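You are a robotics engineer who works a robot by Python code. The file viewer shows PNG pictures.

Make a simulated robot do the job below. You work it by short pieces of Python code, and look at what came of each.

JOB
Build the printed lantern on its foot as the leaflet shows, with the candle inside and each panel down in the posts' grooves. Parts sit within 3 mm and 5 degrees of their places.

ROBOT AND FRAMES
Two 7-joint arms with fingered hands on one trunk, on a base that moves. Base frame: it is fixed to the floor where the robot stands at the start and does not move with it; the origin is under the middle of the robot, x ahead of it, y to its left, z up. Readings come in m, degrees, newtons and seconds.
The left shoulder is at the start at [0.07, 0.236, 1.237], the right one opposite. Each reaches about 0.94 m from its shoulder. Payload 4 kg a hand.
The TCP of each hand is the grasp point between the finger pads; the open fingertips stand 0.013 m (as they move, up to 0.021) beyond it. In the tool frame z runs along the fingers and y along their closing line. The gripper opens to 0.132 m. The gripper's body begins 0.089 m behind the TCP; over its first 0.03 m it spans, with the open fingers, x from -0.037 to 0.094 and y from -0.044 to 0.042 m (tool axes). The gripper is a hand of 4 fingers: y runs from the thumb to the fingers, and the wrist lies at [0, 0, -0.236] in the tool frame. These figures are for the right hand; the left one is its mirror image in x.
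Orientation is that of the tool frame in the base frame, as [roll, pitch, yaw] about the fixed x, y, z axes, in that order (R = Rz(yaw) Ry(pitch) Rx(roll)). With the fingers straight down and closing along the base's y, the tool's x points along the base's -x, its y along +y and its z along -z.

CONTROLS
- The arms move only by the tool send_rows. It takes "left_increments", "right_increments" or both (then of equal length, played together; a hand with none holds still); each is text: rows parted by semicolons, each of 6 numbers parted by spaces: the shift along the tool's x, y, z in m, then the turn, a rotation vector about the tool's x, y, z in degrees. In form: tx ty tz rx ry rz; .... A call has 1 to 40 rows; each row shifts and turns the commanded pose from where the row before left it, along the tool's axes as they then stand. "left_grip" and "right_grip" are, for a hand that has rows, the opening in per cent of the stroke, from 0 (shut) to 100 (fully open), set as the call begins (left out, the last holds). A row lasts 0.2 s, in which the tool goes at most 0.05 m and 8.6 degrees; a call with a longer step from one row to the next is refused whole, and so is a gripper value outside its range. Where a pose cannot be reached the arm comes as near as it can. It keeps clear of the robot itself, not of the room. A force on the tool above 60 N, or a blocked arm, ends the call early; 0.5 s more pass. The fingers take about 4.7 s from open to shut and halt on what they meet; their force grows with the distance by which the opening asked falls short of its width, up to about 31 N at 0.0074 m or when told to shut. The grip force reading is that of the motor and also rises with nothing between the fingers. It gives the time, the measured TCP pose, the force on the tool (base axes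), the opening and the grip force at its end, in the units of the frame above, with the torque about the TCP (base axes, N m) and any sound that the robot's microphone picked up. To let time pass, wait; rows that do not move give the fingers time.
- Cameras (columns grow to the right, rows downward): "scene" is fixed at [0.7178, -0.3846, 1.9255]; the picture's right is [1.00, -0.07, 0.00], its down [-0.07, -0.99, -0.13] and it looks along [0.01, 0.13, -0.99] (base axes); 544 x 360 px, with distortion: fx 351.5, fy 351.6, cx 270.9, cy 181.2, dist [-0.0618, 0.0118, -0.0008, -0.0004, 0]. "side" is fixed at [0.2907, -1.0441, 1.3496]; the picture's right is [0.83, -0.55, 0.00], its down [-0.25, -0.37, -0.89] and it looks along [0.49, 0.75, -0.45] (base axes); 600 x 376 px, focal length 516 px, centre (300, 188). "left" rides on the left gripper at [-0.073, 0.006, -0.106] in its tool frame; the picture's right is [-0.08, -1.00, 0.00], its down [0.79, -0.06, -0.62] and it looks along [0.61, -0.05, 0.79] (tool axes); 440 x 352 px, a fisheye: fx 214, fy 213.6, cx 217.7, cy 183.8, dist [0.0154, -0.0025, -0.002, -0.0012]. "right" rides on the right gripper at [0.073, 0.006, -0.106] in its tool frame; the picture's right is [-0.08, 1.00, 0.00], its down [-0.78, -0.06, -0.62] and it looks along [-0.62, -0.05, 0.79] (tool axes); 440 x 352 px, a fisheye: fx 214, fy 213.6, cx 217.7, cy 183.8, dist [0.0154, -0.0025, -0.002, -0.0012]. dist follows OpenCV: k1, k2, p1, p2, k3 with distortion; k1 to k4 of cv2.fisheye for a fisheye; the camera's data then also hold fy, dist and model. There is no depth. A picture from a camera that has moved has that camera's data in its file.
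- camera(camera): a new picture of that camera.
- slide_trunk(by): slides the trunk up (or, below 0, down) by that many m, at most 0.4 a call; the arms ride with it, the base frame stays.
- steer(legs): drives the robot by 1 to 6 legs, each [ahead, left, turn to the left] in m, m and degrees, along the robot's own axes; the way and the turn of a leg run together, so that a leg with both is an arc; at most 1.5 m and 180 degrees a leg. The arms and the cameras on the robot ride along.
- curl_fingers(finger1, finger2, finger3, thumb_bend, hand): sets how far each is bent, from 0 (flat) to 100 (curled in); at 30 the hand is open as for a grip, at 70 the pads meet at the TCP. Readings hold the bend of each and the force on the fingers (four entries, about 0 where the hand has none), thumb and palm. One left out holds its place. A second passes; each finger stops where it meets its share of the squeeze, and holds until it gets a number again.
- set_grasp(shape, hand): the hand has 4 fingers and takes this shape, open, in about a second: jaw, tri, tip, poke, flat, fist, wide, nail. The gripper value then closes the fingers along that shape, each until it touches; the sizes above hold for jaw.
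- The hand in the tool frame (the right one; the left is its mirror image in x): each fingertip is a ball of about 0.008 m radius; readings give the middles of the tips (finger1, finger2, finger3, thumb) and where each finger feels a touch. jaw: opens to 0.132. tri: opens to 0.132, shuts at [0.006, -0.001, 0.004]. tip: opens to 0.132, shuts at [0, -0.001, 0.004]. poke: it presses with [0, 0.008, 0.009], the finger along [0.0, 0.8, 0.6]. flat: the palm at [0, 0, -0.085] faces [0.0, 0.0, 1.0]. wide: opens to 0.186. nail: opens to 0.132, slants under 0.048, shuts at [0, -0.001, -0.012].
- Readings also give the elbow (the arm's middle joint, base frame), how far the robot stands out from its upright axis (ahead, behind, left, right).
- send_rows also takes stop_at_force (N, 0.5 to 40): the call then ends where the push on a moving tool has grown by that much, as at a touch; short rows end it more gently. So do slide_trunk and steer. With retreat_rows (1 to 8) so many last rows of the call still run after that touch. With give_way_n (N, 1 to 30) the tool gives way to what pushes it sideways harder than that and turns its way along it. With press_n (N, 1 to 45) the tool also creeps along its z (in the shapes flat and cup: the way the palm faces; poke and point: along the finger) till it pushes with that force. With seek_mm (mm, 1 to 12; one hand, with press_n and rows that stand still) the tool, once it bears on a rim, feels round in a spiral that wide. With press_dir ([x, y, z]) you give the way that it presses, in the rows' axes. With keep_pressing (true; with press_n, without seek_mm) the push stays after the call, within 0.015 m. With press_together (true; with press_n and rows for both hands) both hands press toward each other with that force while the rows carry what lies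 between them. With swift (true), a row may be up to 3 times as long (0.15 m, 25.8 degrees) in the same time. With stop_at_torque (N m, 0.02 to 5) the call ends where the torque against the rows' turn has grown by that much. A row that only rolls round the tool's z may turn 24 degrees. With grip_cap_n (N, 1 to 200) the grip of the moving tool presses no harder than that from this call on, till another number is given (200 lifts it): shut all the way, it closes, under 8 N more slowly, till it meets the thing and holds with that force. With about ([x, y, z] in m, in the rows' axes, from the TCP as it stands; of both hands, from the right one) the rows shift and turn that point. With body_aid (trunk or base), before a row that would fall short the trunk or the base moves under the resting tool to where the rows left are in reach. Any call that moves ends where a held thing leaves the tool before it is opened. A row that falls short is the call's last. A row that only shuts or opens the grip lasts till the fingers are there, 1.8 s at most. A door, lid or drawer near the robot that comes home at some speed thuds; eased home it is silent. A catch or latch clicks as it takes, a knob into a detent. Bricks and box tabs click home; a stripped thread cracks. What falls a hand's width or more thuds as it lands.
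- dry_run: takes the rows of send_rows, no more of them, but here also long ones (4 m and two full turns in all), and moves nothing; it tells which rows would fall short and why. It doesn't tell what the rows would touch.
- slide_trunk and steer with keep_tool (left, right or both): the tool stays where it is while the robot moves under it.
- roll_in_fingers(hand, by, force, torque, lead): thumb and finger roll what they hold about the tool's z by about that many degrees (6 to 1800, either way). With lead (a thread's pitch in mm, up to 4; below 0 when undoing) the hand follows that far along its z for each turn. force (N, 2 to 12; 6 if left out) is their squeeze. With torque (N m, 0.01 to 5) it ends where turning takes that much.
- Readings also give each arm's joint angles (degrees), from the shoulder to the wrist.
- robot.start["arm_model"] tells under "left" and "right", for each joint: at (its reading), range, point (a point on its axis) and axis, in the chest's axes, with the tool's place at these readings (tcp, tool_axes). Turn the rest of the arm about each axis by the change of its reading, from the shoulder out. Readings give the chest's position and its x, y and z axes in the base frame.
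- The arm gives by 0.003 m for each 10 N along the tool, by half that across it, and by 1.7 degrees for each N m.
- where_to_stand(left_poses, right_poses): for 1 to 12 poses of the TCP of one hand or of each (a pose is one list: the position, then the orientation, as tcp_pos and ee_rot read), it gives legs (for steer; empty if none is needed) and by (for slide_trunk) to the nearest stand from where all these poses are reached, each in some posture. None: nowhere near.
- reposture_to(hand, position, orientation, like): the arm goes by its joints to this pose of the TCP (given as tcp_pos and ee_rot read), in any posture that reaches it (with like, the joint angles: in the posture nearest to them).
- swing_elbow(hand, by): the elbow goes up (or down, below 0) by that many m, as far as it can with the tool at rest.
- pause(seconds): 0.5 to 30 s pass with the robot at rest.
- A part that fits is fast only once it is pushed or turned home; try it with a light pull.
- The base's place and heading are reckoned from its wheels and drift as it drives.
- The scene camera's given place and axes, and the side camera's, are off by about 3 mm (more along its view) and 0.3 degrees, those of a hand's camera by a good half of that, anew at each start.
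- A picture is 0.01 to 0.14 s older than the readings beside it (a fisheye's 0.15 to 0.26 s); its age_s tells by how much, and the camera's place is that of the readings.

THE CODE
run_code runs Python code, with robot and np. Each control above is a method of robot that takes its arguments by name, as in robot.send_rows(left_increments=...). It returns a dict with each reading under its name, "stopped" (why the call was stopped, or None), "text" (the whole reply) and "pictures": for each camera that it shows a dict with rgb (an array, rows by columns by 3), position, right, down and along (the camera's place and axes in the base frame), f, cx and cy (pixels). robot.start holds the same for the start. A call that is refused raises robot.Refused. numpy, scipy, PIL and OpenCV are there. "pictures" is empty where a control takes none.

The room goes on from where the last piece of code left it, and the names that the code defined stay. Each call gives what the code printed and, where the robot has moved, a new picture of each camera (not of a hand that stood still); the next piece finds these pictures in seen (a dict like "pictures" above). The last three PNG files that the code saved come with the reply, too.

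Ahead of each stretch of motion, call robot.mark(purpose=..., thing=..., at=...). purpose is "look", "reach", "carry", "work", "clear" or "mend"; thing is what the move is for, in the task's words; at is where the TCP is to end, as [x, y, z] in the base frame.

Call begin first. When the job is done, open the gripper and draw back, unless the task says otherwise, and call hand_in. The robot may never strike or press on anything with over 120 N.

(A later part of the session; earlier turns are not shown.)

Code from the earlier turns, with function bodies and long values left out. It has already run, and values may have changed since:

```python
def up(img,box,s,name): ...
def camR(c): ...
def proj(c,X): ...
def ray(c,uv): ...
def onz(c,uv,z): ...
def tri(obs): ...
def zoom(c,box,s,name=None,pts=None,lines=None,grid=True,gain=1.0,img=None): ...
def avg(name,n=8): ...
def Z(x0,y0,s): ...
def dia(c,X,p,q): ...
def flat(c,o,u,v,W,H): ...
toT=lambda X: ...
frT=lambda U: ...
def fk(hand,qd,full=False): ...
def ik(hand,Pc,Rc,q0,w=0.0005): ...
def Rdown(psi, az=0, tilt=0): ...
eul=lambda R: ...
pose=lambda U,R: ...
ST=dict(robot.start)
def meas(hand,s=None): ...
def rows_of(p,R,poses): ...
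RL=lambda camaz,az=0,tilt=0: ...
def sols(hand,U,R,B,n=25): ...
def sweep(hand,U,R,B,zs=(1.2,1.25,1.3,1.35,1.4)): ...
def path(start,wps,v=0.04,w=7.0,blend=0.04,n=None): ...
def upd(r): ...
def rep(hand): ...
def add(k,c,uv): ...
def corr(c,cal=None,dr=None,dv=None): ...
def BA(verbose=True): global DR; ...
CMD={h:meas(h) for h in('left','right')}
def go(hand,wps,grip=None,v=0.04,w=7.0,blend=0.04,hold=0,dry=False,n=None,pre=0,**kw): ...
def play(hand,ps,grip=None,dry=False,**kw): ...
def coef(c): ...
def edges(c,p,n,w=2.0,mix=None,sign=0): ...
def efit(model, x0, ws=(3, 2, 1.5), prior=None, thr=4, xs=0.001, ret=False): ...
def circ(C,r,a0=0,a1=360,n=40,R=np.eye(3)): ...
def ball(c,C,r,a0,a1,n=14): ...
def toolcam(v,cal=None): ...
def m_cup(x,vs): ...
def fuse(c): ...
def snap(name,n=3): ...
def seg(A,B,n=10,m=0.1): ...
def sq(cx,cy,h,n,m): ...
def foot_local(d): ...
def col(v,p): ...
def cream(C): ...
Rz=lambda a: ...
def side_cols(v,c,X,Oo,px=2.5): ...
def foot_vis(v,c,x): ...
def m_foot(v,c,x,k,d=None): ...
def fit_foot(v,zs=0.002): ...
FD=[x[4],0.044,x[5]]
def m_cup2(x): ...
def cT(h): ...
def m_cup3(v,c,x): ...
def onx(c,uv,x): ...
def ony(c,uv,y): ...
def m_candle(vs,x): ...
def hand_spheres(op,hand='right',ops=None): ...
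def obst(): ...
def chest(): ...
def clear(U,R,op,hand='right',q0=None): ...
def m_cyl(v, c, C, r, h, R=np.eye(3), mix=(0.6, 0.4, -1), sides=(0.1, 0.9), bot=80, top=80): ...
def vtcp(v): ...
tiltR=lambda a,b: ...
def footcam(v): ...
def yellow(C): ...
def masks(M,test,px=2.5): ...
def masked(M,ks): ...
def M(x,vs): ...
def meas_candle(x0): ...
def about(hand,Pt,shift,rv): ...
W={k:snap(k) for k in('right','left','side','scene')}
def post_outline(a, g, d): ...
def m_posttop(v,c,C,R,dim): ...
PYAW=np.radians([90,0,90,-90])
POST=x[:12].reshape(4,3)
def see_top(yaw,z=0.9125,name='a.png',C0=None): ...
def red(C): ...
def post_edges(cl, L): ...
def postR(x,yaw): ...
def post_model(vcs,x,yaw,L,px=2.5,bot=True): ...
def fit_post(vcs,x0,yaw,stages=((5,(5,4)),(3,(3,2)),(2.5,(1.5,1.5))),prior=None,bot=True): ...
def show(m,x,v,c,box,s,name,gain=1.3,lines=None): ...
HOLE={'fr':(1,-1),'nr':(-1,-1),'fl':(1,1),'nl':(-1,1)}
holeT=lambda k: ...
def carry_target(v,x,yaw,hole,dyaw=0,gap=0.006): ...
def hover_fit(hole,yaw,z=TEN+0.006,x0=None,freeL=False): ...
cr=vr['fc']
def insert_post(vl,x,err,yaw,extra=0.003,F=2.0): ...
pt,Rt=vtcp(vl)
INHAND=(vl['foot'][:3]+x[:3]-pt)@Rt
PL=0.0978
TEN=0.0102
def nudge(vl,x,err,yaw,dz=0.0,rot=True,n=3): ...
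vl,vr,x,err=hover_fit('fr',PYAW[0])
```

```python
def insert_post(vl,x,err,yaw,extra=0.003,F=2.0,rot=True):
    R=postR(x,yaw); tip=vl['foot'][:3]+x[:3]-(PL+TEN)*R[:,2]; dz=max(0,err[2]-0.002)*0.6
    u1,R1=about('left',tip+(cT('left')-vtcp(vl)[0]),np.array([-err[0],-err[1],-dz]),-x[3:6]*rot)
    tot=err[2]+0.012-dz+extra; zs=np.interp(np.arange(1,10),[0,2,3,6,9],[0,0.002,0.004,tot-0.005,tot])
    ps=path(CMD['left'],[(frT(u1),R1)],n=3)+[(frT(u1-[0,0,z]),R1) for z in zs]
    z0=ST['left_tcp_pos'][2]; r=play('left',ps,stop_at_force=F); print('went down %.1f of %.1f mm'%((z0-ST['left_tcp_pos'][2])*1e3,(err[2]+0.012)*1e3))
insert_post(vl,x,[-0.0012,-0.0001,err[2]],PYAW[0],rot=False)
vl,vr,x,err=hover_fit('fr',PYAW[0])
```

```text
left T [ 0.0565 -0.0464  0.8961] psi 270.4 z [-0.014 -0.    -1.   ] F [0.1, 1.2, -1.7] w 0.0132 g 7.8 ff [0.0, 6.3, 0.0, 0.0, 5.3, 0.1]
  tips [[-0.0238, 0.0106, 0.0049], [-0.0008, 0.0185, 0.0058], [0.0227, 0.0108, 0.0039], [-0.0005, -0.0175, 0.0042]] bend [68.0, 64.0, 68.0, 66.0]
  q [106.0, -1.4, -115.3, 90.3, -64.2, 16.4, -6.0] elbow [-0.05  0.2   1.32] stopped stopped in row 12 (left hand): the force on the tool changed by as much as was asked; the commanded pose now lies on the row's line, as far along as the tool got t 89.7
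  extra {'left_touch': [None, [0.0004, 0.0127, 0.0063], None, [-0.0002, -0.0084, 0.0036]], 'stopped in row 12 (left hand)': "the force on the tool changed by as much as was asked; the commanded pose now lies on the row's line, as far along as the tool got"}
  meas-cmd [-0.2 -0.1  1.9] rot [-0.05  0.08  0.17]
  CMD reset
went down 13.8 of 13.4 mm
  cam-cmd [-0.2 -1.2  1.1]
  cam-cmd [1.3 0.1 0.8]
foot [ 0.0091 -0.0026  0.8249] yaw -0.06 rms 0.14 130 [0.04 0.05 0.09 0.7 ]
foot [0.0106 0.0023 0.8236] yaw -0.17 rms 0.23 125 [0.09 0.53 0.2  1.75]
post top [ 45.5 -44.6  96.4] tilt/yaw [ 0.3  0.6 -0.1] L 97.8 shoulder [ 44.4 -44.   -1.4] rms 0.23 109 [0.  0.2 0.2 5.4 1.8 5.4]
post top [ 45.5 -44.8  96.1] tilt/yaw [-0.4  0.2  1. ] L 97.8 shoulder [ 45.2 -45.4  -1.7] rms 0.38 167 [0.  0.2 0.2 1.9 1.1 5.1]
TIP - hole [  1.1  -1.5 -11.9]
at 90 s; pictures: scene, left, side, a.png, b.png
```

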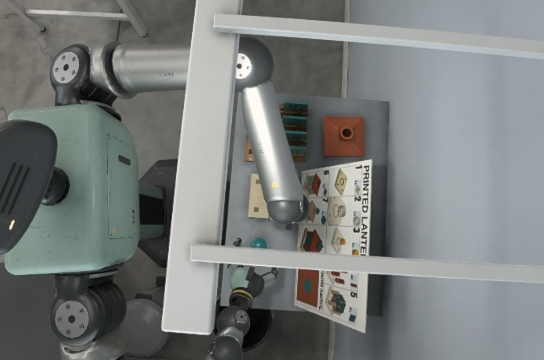

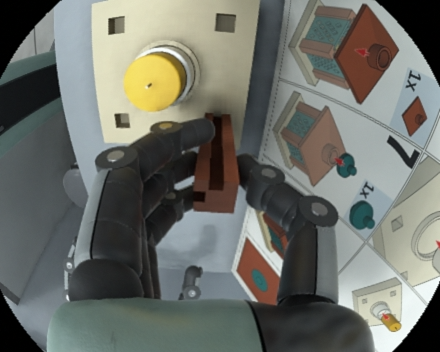

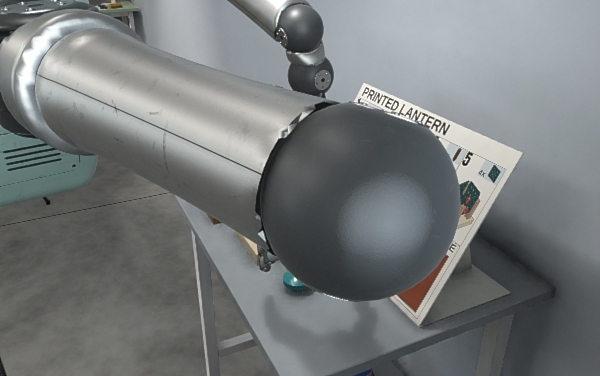

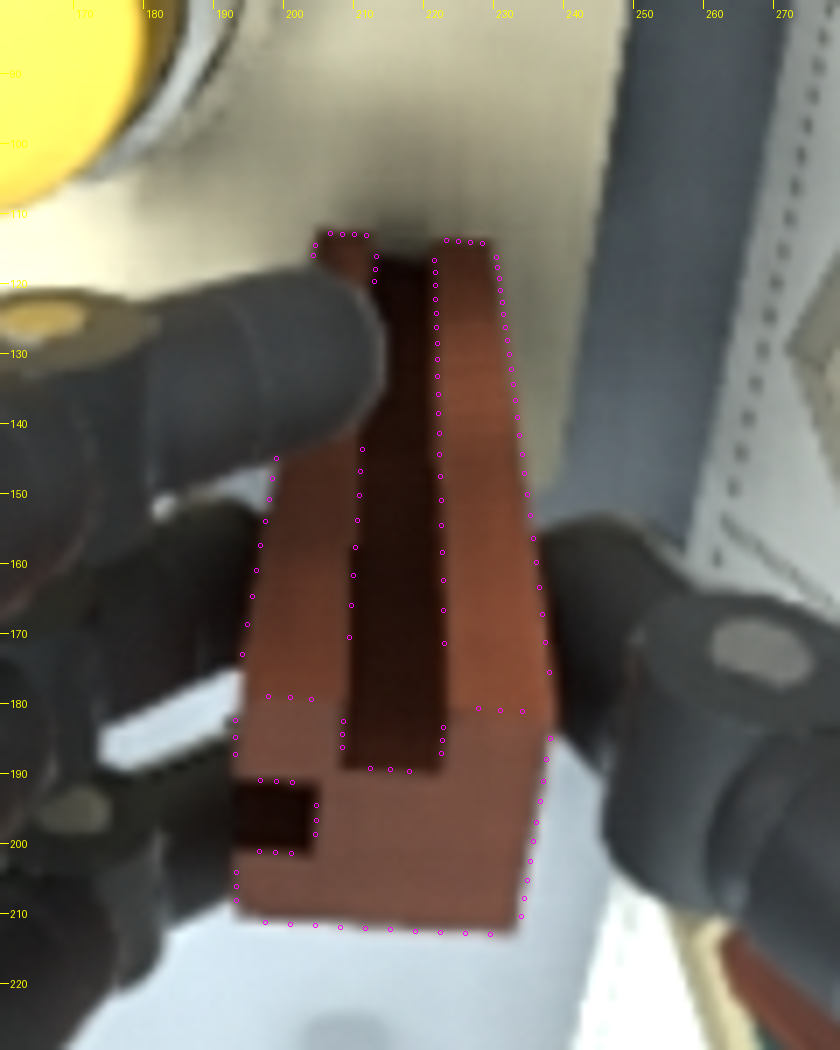

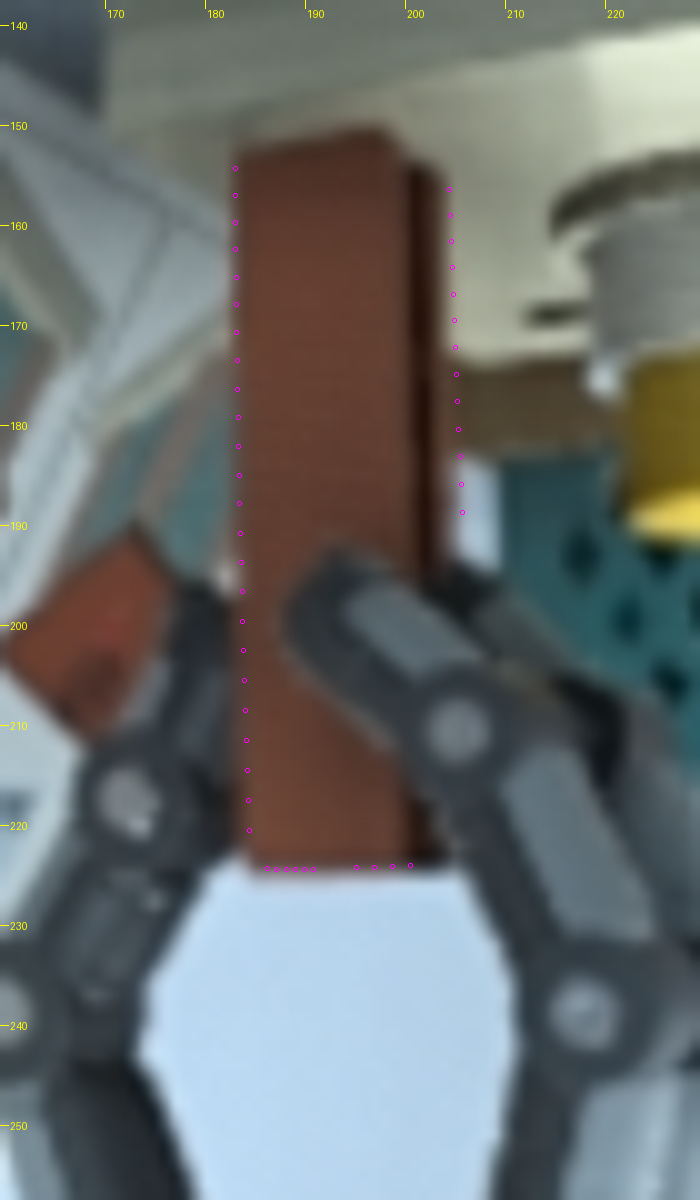

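```python
BOX=[(np.array([-.022,-.022,0]),np.array([.022,.022,.045]))]
def postbox(k,top=0.096):
    h=np.array(HOLE[k])*FD[1]; return (np.array([h[0]-.011,h[1]-.011,0]),np.array([h[0]+.011,h[1]+.011,top]))
HELD=[]
def occluded(cam,X,boxes,m=0.003):
    occ=np.zeros(len(X),bool); d=cam-X; d=np.where(np.abs(d)<1e-9,1e-9,d)
    for lo,hi in boxes:
        t0=(lo-m-X)/d;t1=(hi+m-X)/d; a=np.minimum(t0,t1).max(1);b=np.maximum(t0,t1).min(1); occ|=(b>np.maximum(a,0))&(a<1)
    return occ
def foot_vis(v,c,x):
    X,T,Oo=foot_local(FD); R=Rz(x[3]); ci,co=side_cols(v,c,X@R.T+x[:3],Oo@R.T,3)
    return cream(ci)&(~cream(co)|(co.sum(1)<0.8*ci.sum(1)))&~occluded(R.T@(c['position']-x[:3]),X,BOX+HELD)
BOX.append(postbox('fr')); FOOT=np.array([0.010,-0.0015,0.825,np.radians(-0.06)])
def reach_post(k,name,Rg=None):
    Rg=RL(89.7) if Rg is None else Rg
    ug=np.array([POST[k,0]+0.001+0.003,POST[k,1]-0.0008,0.8875]); u0=cT('left'); R0=CMD['left'][1]
    robot.mark(purpose='clear',thing='placed post',at=[float(t) for t in frT(u0+[0,0,0.06])])
    go('left',[],hold=1,grip=0.044)
    robot.mark(purpose='reach',thing=name,at=[float(t) for t in frT(ug)])
    go('left',[([u0[0],u0[1],0.962],R0),([ug[0],ug[1],0.958],Rg),(ug,Rg)],v=0.032,blend=0.025)
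    v=snap('left'); c=corr(v); pt,Rt=vtcp(v)
    x,m=fit_post([(v,c)],[POST[k,0]+0.001,POST[k,1]-0.0008,0.912,0,0,0],PYAW[k],bot=False,prior=lambda x:x[3:5]/0.002)
    print('in tool',((x[:3]-pt)@Rt*1e3).round(1)); show(m,x,v,c,(140,70,300,230),6,'a.png'); return v,x
v,x=reach_post(1,'second post')
```

```text
left T [ 0.0566 -0.0463  0.8963] psi 270.4 z [-0.014 -0.    -1.   ] F [-0.5, -1.0, -0.3] w 0.0428 g 0.0 ff [0.0, 0.0, 0.0, 0.1, 0.0, 0.0]
  tips [[-0.0238, 0.0295, 0.0054], [-0.0002, 0.0295, 0.0059], [0.0236, 0.0293, 0.0049], [-0.0007, -0.0302, 0.0045]] bend [57.0, 56.0, 57.0, 57.0]
  q [106.0, -1.4, -115.3, 90.3, -64.2, 16.4, -6.0] elbow [-0.05  0.2   1.32] stopped None t 91.2
  extra {'left_mean force': [-0.11, -0.06, -0.13], 'right_mean force': [0.09, -0.31, -0.11]}
  meas-cmd [0.1 0.  0.2] rot [-0.05  0.08  0.17]
left T [-0.0612  0.1891  0.8867] psi 269.8 z [-0.    -0.003 -1.   ] F [-1.4, 0.0, 0.7] w 0.043 g 0.0 ff [0.1, 0.1, 0.0, 0.0, 0.0, 0.1]
  tips [[-0.0221, 0.0303, 0.0053], [-0.0002, 0.0295, 0.0059], [0.0231, 0.0296, 0.0051], [-0.0007, -0.0302, 0.0045]] bend [57.0, 56.0, 57.0, 57.0]
  q [110.2, 40.9, -122.8, 129.1, -65.5, -0.1, -14.4] elbow [-0.16  0.43  1.32] stopped None t 94.7
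  meas-cmd [-1.2  1.1 -0.8] rot [-0.2  0.   0.1]
  cam-cmd [-0.8  0.5 -1.6]
post top [-64.7 187.8 909.9] tilt/yaw [-0.1  0.   0.4] L 97.8 shoulder [-64.8 187.7 812.1] rms 0.22 112 [0.  0.2 0.2 2.2 1.3 4.4]
in tool [  1.1   3.8 -23.5]
at 95 s; pictures: scene, left, side, a.png
```

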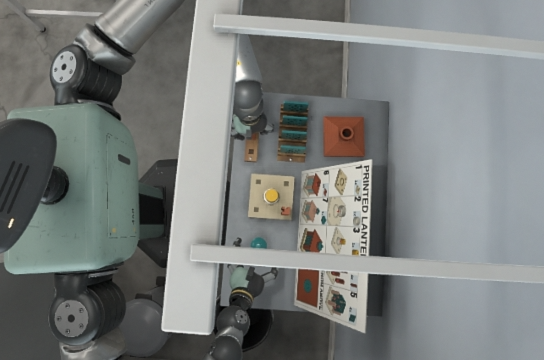

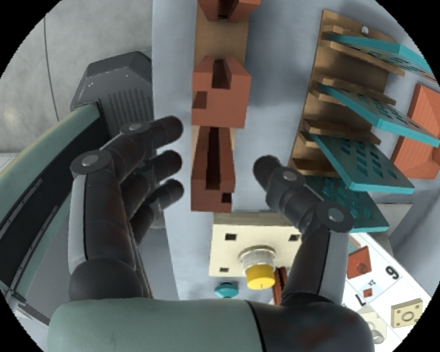

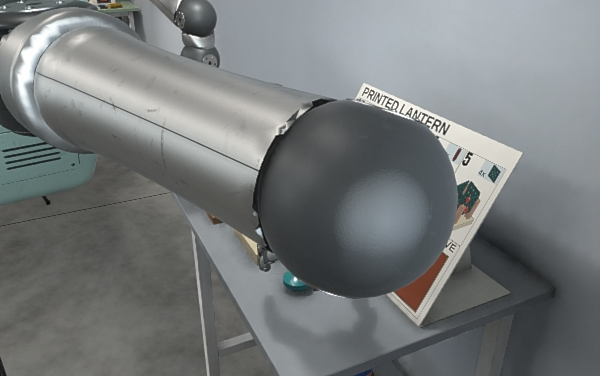

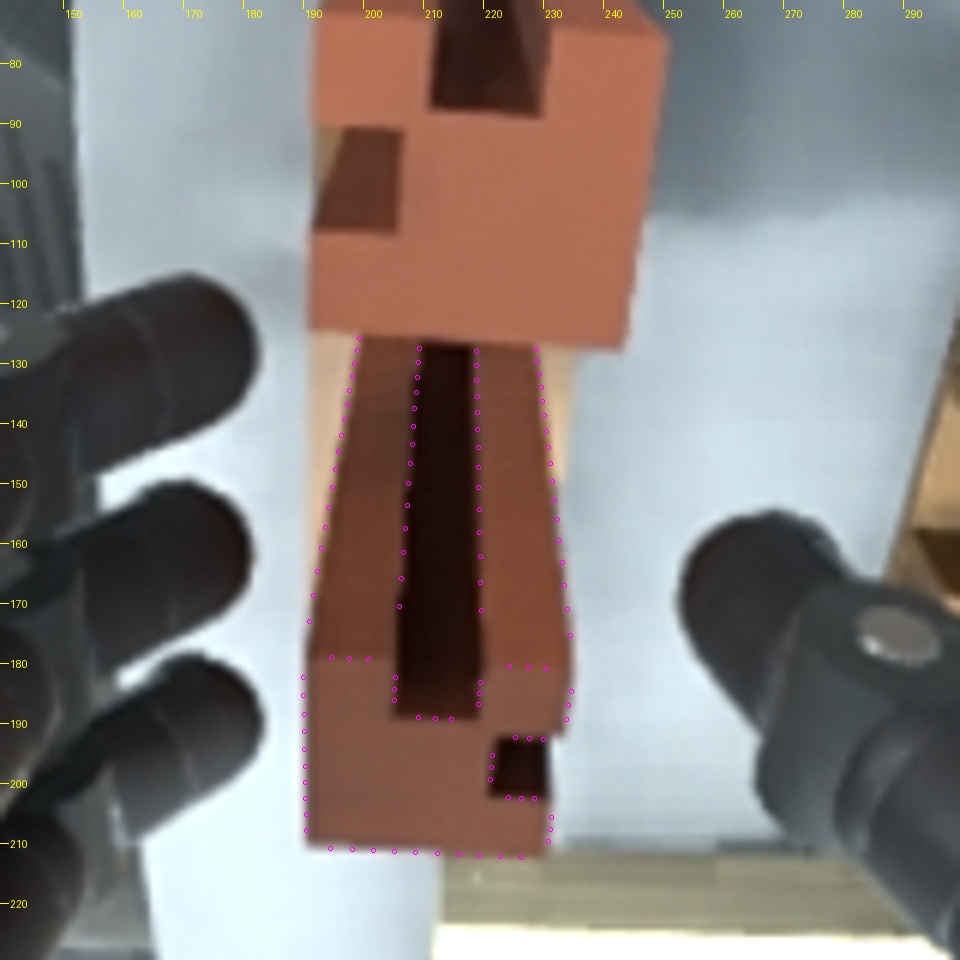

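```python
def grip_post(k,x):
    go('left',[],grip=0,hold=1,grip_cap_n=13)
    v=snap('left'); c=corr(v); pt,Rt=vtcp(v); y=np.mean([ST['left_touch'][1][1],ST['left_touch'][3][1]])
    x0=x.copy(); x0[:3]+=Rt[:,1]*1.3*(y-((x[:3]-pt)@Rt)[1])
    x,m=fit_post([(v,c)],x0,PYAW[k],bot=False)
    print('in tool',((x[:3]-pt)@Rt*1e3).round(1)); show(m,x,v,c,(140,70,300,230),6,'a.png'); return v,x
v,x=grip_post(1,x)
```

```text
left T [-0.0606  0.1897  0.887 ] psi 269.8 z [-0.    -0.003 -1.   ] F [0.6, 0.3, -0.2] w 0.0095 g 13.4 ff [0.0, 8.3, 0.0, 0.0, 7.7, 0.0]
  tips [[-0.0235, 0.0001, 0.0031], [0.0005, 0.0192, 0.0069], [0.0227, 0.0006, 0.0033], [-0.0008, -0.0154, 0.0023]] bend [73.0, 63.0, 73.0, 66.0]
  q [110.2, 41.0, -122.8, 129.1, -65.5, 0.0, -14.5] elbow [-0.16  0.43  1.32] stopped None t 97.2
  extra {'left_mean force': [-0.38, 0.13, 0.42], 'left_touch': [None, [-0.0001, 0.0146, 0.0065], None, [-0.0012, -0.0075, 0.0024]], 'right_mean force': [0.17, -0.14, 0.0]}
  meas-cmd [-0.6  1.7 -0.5] rot [-0.2  0.   0.1]
  cam-cmd [-0.1  0.7 -0.2]
post top [-64.7 188.4 913.5] tilt/yaw [ 0.2 -1.7 -0.2] L 97.8 shoulder [-61.9 188.8 815.7] rms 0.23 71 [0.  0.3 0.3 6.7 5.  5. ]
in tool [  0.8   4.3 -26.2]
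at 97 s; pictures: scene, left, side, a.png
```

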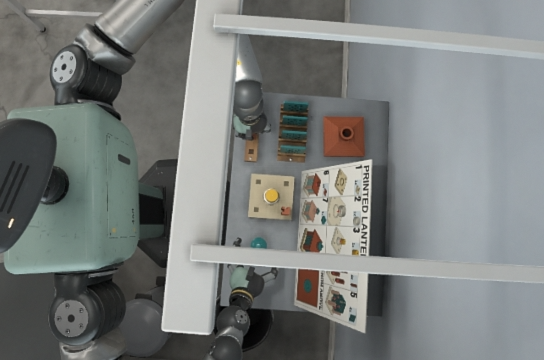

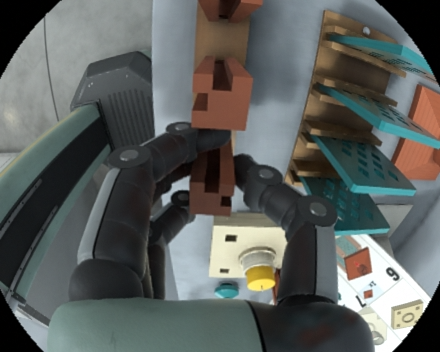

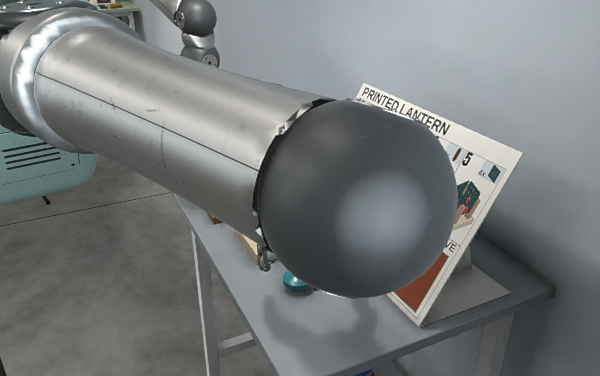

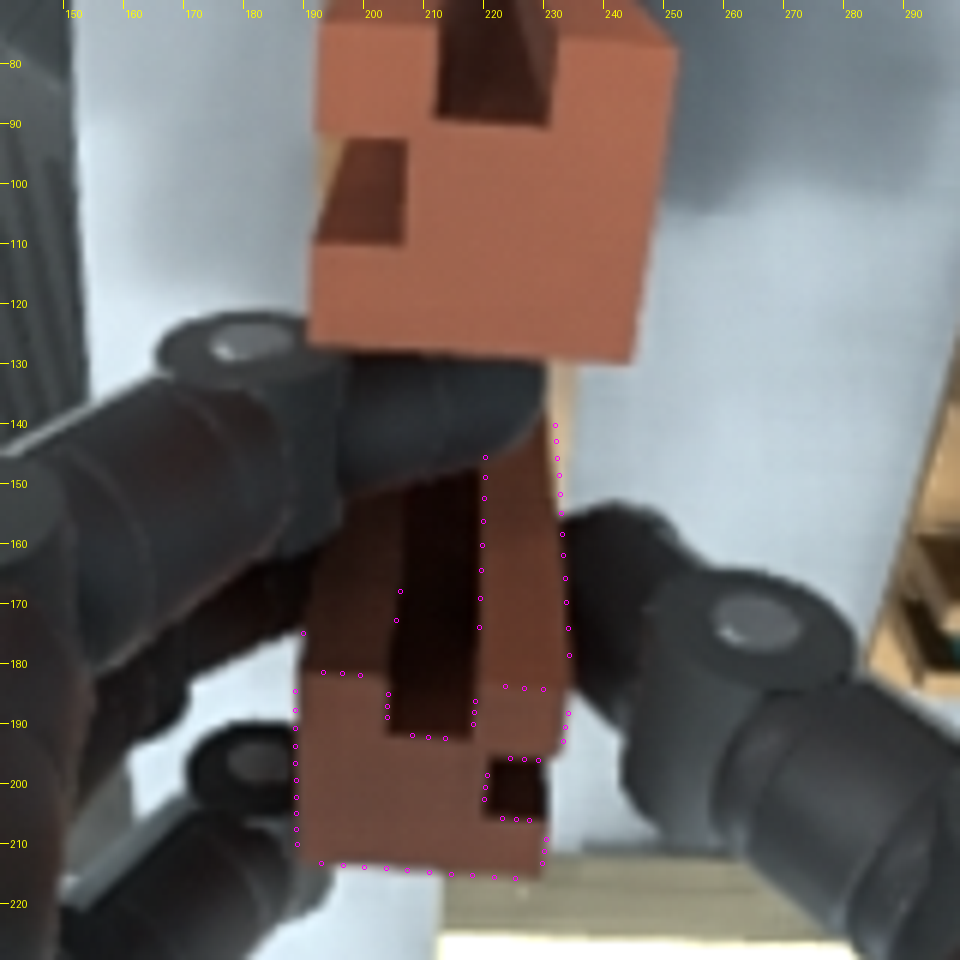

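```python
def red(C): return (C[:,0]>1.32*C[:,1])&(C[:,0]-C[:,1]>14)&((C[:,1]-C[:,2])<0.6*(C[:,0]-C[:,1]))
def hover_fit(hole,yaw,x0=None):
    global HELD,INHAND
    HELD=[postbox(hole,0.12)]
    vl,vr=snap('left'),snap('right'); cl,cr=footcam(vl),footcam(vr); h=np.array(list(HOLE[hole])+[0])*FD[1]
    pt,Rt=vtcp(vl)
    if x0 is None: x0=list(Rz(vl['foot'][3]).T@(pt+Rt@INHAND-vl['foot'][:3]))+[0,0,0]
    x,m=fit_post([(vl,cl)],x0,yaw,bot=False)
    x,m=fit_post([(vl,cl),(vr,cr)],x,yaw,stages=((4,(4,3)),(3,(2,2)),(2.5,(1.5,1.5))))
    R=postR(x,yaw); tip=x[:3]-(PL+TEN)*R[:,2]; print('TIP - hole',((tip-h)*1e3).round(1))
    INHAND=(vl['foot'][:3]+Rz(vl['foot'][3])@x[:3]-pt)@Rt
    show(m,x,vl,cl,(160,80,280,230),7,'a.png'); p=proj(cr,h)[0]; show(m,x,vr,cr,(p[0]-35,p[1]-15,p[0]+35,p[1]+105),8,'b.png',gain=1.1)
    HELD=[]; return vl,vr,x,tip-h
x[4]=np.radians(-0.5); x[3]=0
pt,Rt=vtcp(v); INHAND=(x[:3]-pt)@Rt
robot.mark(purpose='carry',thing='second post',at=[float(t) for t in frT(holeT('nr')+[0,0,0.07])])
uh,Rh=carry_target(v,x,PYAW[1],'nr',gap=0.005); u0=cT('left'); R0=CMD['left'][1]; print(uh)
r=go('left',[(u0+[0,0,0.056],R0),([uh[0]-0.008,0.03,0.943],Rh),([uh[0],uh[1],0.938],Rh),(uh,Rh)],v=0.024,blend=0.025)
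vl,vr,x,err=hover_fit('nr',PYAW[1])
```

```text
[-0.02977618 -0.04521595  0.91186241]
left T [-0.0306 -0.0461  0.9125] psi 269.8 z [-0.    -0.003 -1.   ] F [-0.3, 0.9, -0.5] w 0.0068 g 13.3 ff [0.1, 9.1, 0.1, 0.1, 9.2, 0.0]
  tips [[-0.0231, -0.0007, 0.0028], [-0.0001, 0.0194, 0.0071], [0.0229, 0.0004, 0.0032], [-0.0008, -0.0154, 0.0023]] bend [74.0, 63.0, 74.0, 66.0]
  q [108.2, 2.6, -110.2, 110.1, -65.6, 10.4, 8.4] elbow [-0.06  0.22  1.33] stopped None t 100.8
  extra {'left_touch': [None, [0.0003, 0.0128, 0.0072], None, [-0.0001, -0.0089, 0.0029]]}
  meas-cmd [-0.9 -0.9  0.6] rot [-0.2  -0.5  -0.09]
  cam-cmd [-0.4 -1.   0.6]
  cam-cmd [1.2 0.1 0.9]
foot [ 0.01   -0.0023  0.8239] yaw -0.10 rms 0.13 118 [0.05 0.05 0.11 0.94]
foot [0.0105 0.0012 0.8242] yaw -0.04 rms 0.12 36 [0.1  0.95 0.34 2.5 ]
post top [-44.3 -44.8 114.4] tilt/yaw [ 0.1 -2.6 -0.2] L 97.8 shoulder [-39.9 -44.7  16.7] rms 0.22 82 [0.  0.2 0.2 4.7 1.3 4.4]
post top [-44.3 -44.5 114.7] tilt/yaw [-0.1 -2.7  0.4] L 97.8 shoulder [-39.6 -44.6  17.1] rms 0.34 131 [0.  0.1 0.1 1.7 1.  4.2]
TIP - hole [ 4.9 -0.6  6.9]
at 101 s; pictures: scene, left, side, a.png, b.png
```

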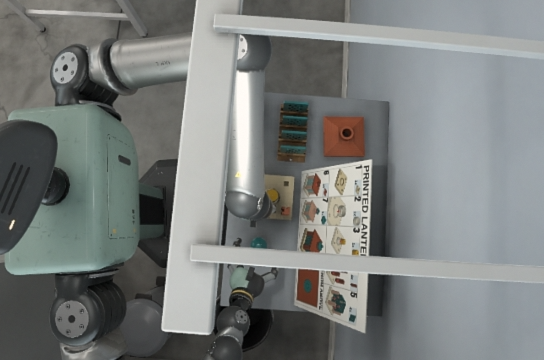

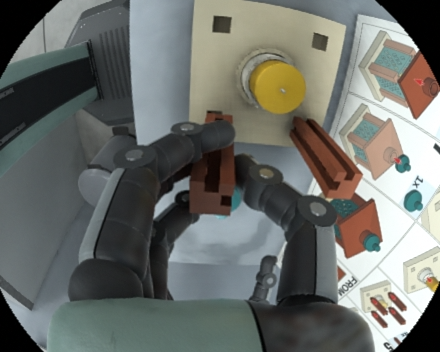

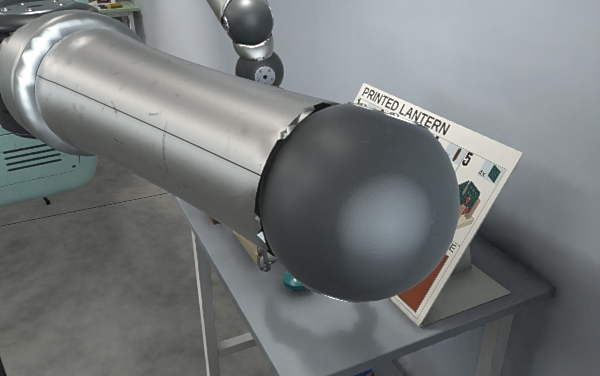

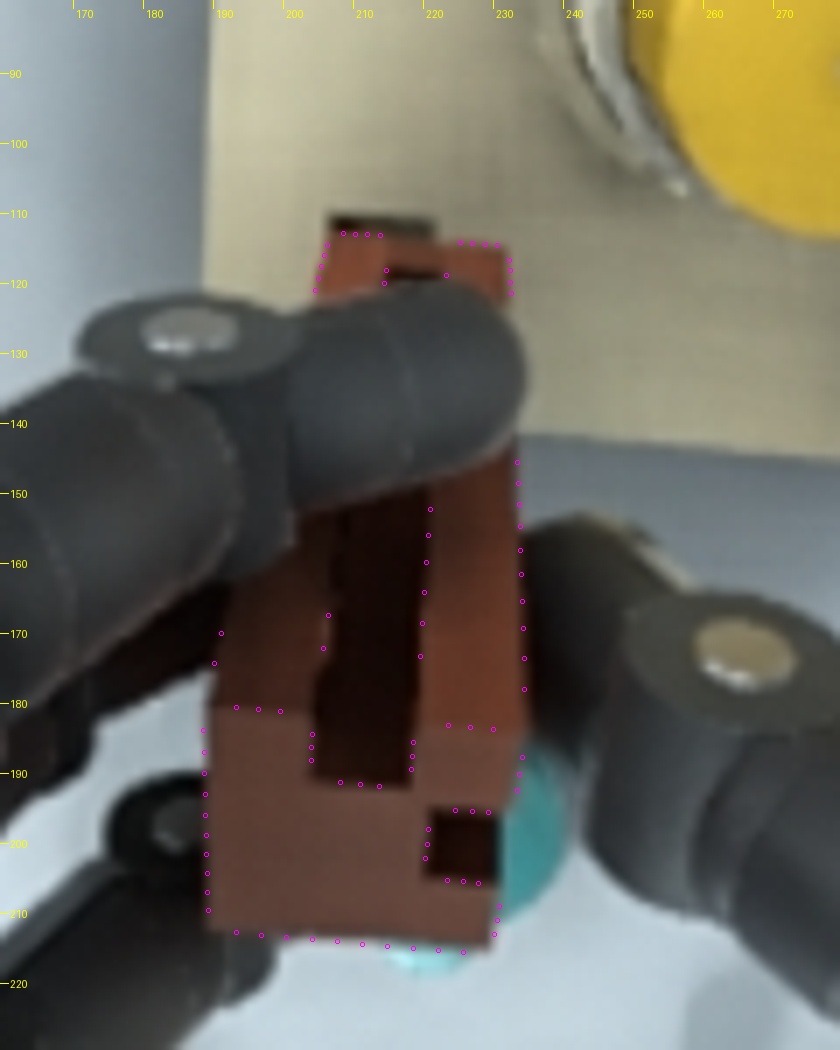

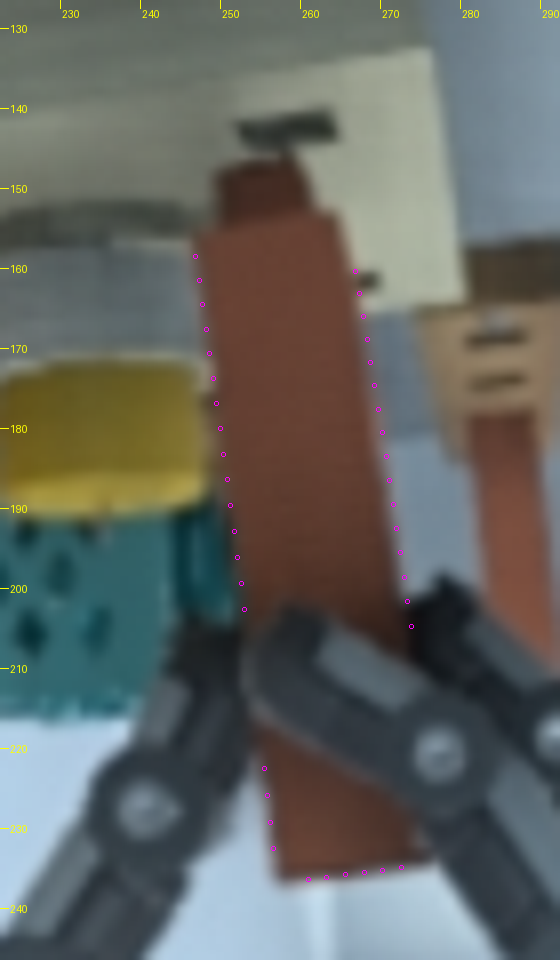

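```python
nudge(vl,x,err,PYAW[1],-(err[2]-0.002),n=4)
vl,vr,x,err=hover_fit('nr',PYAW[1])
```

```text
left T [-0.0312 -0.0444  0.908 ] psi 269.9 z [-0.054 -0.002 -0.999] F [-0.5, 0.0, -1.1] w 0.0066 g 13.1 ff [0.0, 8.5, 0.0, 0.0, 8.7, 0.0]
  tips [[-0.0231, -0.0007, 0.0028], [-0.0005, 0.017, 0.0072], [0.0229, 0.0004, 0.0032], [0.0005, -0.0157, 0.0027]] bend [74.0, 63.0, 74.0, 66.0]
  q [107.2, 2.7, -110.6, 107.9, -65.6, 13.3, 6.1] elbow [-0.06  0.22  1.33] stopped None t 101.9
  extra {'left_touch': [None, [0.0004, 0.0129, 0.0065], None, [-0.0005, -0.0092, 0.0034]]}
  meas-cmd [-0.4  0.3  1.1] rot [-0.17 -0.15  0.38]
  cam-cmd [-1.   1.1  0.7]
  cam-cmd [1.3 0.1 0.9]
foot [ 0.0083 -0.0014  0.824 ] yaw -0.22 rms 0.16 118 [0.05 0.05 0.11 0.93]
foot [ 0.0107 -0.0045  0.827 ] yaw 0.18 rms 0.31 40 [0.1  2.31 0.96 2.61]
post top [-41.2 -43.7 109.6] tilt/yaw [0.1 1.6 0.7] L 97.8 shoulder [-43.9 -43.5  11.8] rms 0.29 83 [0.  0.2 0.2 4.9 1.3 4.8]
post top [-41.3 -43.5 109.7] tilt/yaw [ 0.   2.1 -0.2] L 97.8 shoulder [-44.8 -43.5  12. ] rms 0.42 125 [0.  0.2 0.2 1.8 1.4 4.4]
TIP - hole [-1.2  0.5  1.8]
at 102 s; pictures: scene, left, side, a.png, b.png
```

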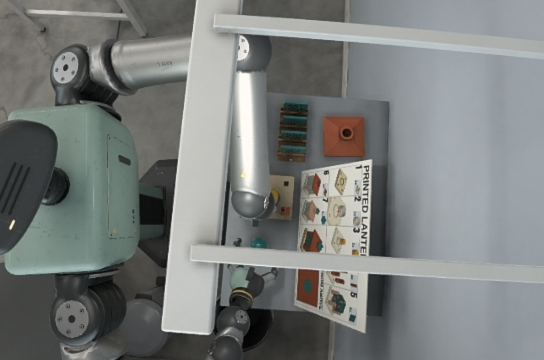

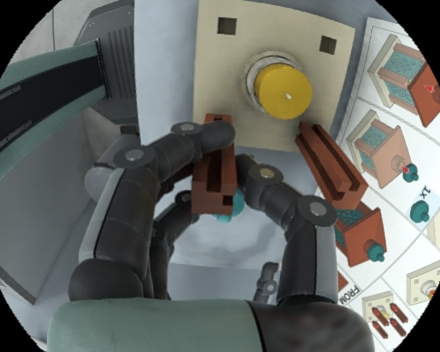

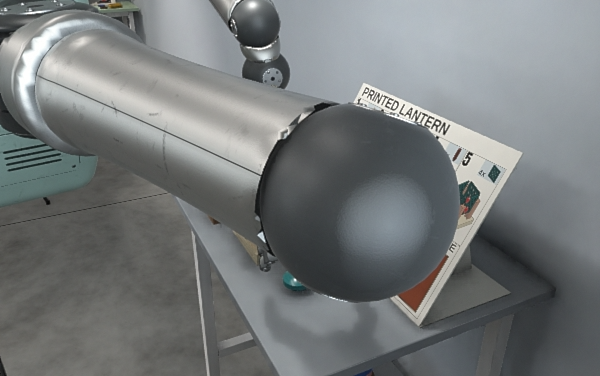

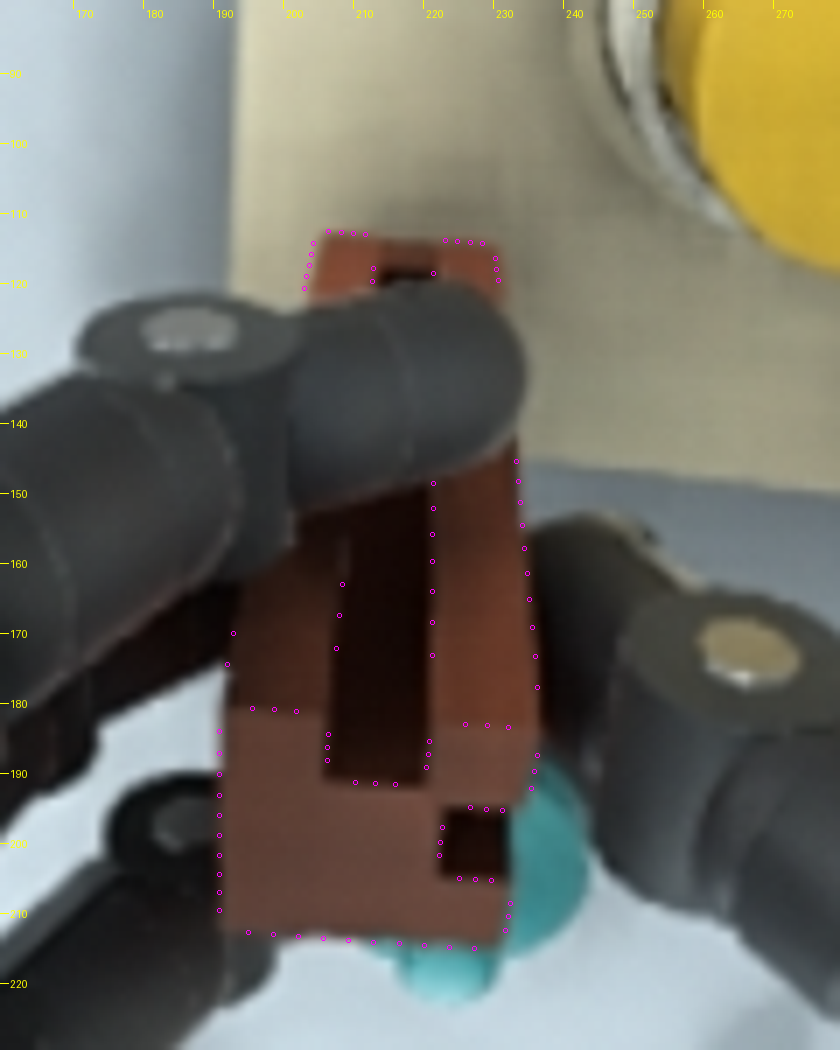

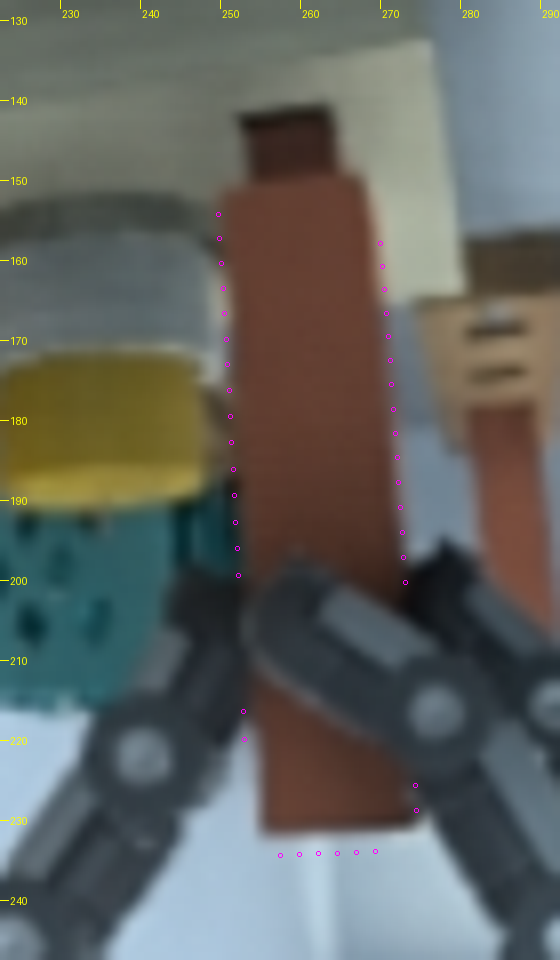

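```python
RFC={k:W['right']['fc'][k] for k in('position','right','down','along')}
_footcam=footcam
def footcam(v):
    if v['name']!='right' or RFC is None: return _footcam(v)
    c=dict(v); c.update(RFC); x=np.zeros(4); k=foot_vis(v,c,x)
    if k.sum()>5:
        x,i=efit(lambda x:m_foot(v,c,x,k),x,ws=(2,1.5),prior=lambda x:x/[0.0005,0.0003,0.0005,0.0005]); print('rightcam shift',(x*1e3).round(1),round(i['rms'],2),i['n'])
    c['position']=c['position']-x[:3]; v['fc']=c; return c
vl,vr,x,err=hover_fit('nr',PYAW[1])
```

```text
cam-cmd [-1.   1.1  0.7]
  cam-cmd [1.3 0.1 0.9]
foot [ 0.0083 -0.0014  0.824 ] yaw -0.22 rms 0.17 118 [0.05 0.05 0.11 0.94]
rightcam shift [-0.1  0.1  0.6 -0.1] 0.16 43
post top [-41.2 -43.6 109.6] tilt/yaw [0.3 1.6 0.6] L 97.8 shoulder [-44.  -43.2  11.8] rms 0.29 83 [0.  0.2 0.2 4.6 1.3 4.9]
post top [-41.2 -43.5 109.8] tilt/yaw [-0.   1.8  0.2] L 97.8 shoulder [-44.3 -43.6  12. ] rms 0.35 134 [0.  0.1 0.1 1.4 1.  3.8]
TIP - hole [-0.6  0.4  1.8]
at 102 s; pictures: a.png, b.png
```

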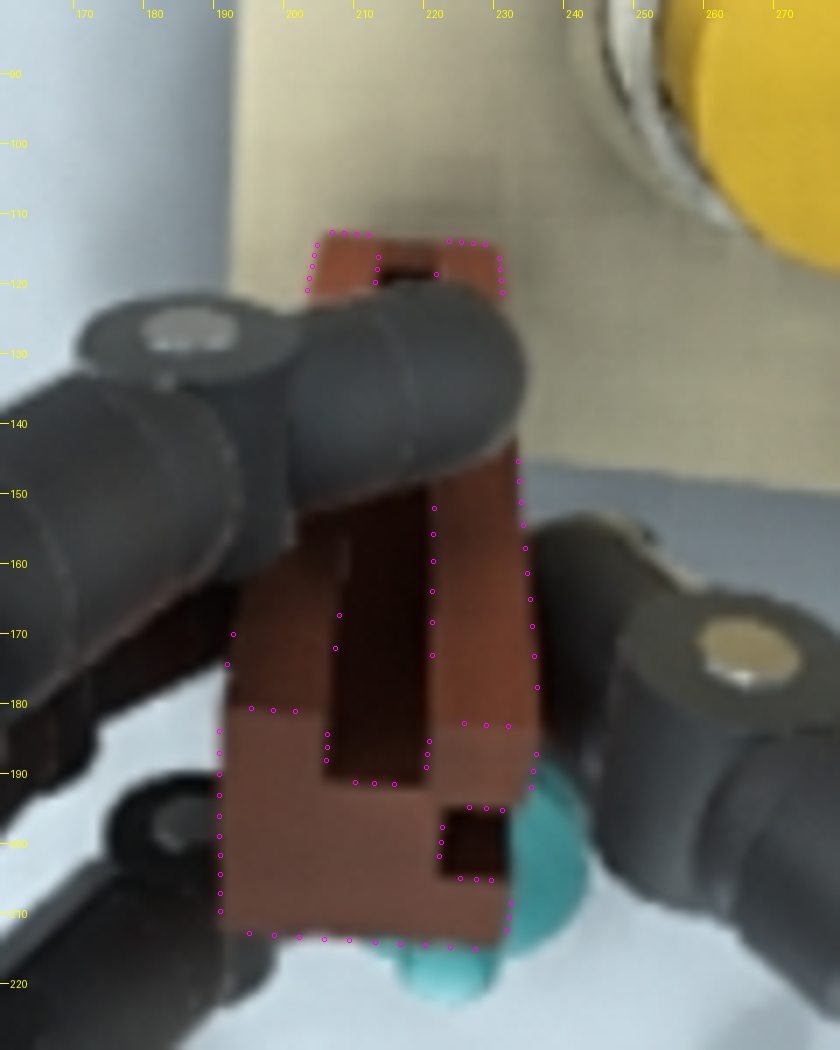

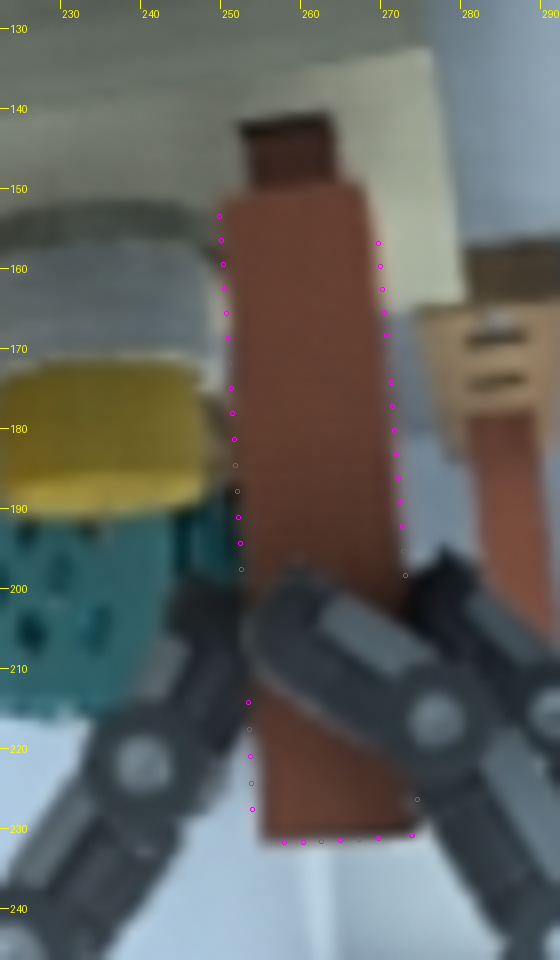

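```python
def insert_post(vl,x,err,yaw,extra=0.003,F=2.0):
    R=postR(x,yaw); tip=vl['foot'][:3]+x[:3]-(PL+TEN)*R[:,2]+(cT('left')-vtcp(vl)[0])
    tot=err[2]+0.012+extra; zs=np.interp(np.arange(1,12),[0,2,4,5,8,11],[0,0,0.002,0.004,tot-0.005,tot]); ps=[]
    for j,z in enumerate(zs):
        a=min(1,(j+1)/2); b=np.clip((z-err[2]-0.003)/0.007,0,1)
        u1,R1=about('left',tip,np.array([-err[0]*a,-err[1]*a,-z]),-x[3:6]*b*(np.abs(x[3:6])>0.008)); ps.append((frT(u1),R1))
    z0=ST['left_tcp_pos'][2]; c0=CMD['left']; r=play('left',ps,stop_at_force=F); d=z0-ST['left_tcp_pos'][2]; print('went down %.1f of %.1f mm'%(d*1e3,(err[2]+0.012)*1e3))
    if r['stopped']: CMD['left']=(CMD['left'][0],ps[int(np.argmin(np.abs(zs-d)))][1])
insert_post(vl,x,[-0.0005,0.0004,err[2]],PYAW[1])
vl,vr,x,err=hover_fit('nr',PYAW[1])
```

```text
left T [-0.033  -0.046   0.8951] psi 270.0 z [-0.03  -0.002 -1.   ] F [0.5, -0.8, 0.8] w 0.0069 g 13.1 ff [0.0, 8.9, 0.0, 0.0, 9.4, 0.0]
  tips [[-0.0231, -0.0007, 0.0028], [-0.0001, 0.0188, 0.0062], [0.0229, 0.0004, 0.0032], [0.0005, -0.0157, 0.0027]] bend [74.0, 63.0, 74.0, 66.0]
  q [106.1, 2.1, -111.4, 108.6, -65.1, 10.2, 7.2] elbow [-0.06  0.22  1.32] stopped stopped in row 10 (left hand): the force on the tool changed by as much as was asked; the commanded pose now lies on the row's line, as far along as the tool got t 104.4
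  extra {'left_touch': [None, [0.0007, 0.0127, 0.0058], None, [0.0007, -0.0094, 0.0039]], 'stopped in row 10 (left hand)': "the force on the tool changed by as much as was asked; the commanded pose now lies on the row's line, as far along as the tool got"}
  meas-cmd [-0.2 -0.9  4.8] rot [-0.19  0.21  0.48]
  CMD reset
went down 12.9 of 13.8 mm
  cam-cmd [1.2 0.2 1.2]
  cam-cmd [1.3 0.1 0.8]
foot [ 0.0104 -0.0027  0.825 ] yaw 0.02 rms 0.15 114 [0.05 0.05 0.1  0.89]
rightcam shift [-0.1  0.   0.5 -0. ] 0.17 42
post top [-45.5 -43.5  96.8] tilt/yaw [-0.2 -0.4  0.3] L 97.8 shoulder [-44.8 -43.8  -1. ] rms 0.27 80 [0.  0.2 0.2 4.6 1.3 4.5]
post top [-45.5 -43.5  96.8] tilt/yaw [-0.5 -0.5  0.5] L 97.8 shoulder [-44.7 -44.3  -1. ] rms 0.27 133 [0.  0.1 0.1 1.4 1.  3.6]
TIP - hole [ -0.6  -0.4 -11.2]
at 104 s; pictures: scene, left, side, a.png, b.png
```

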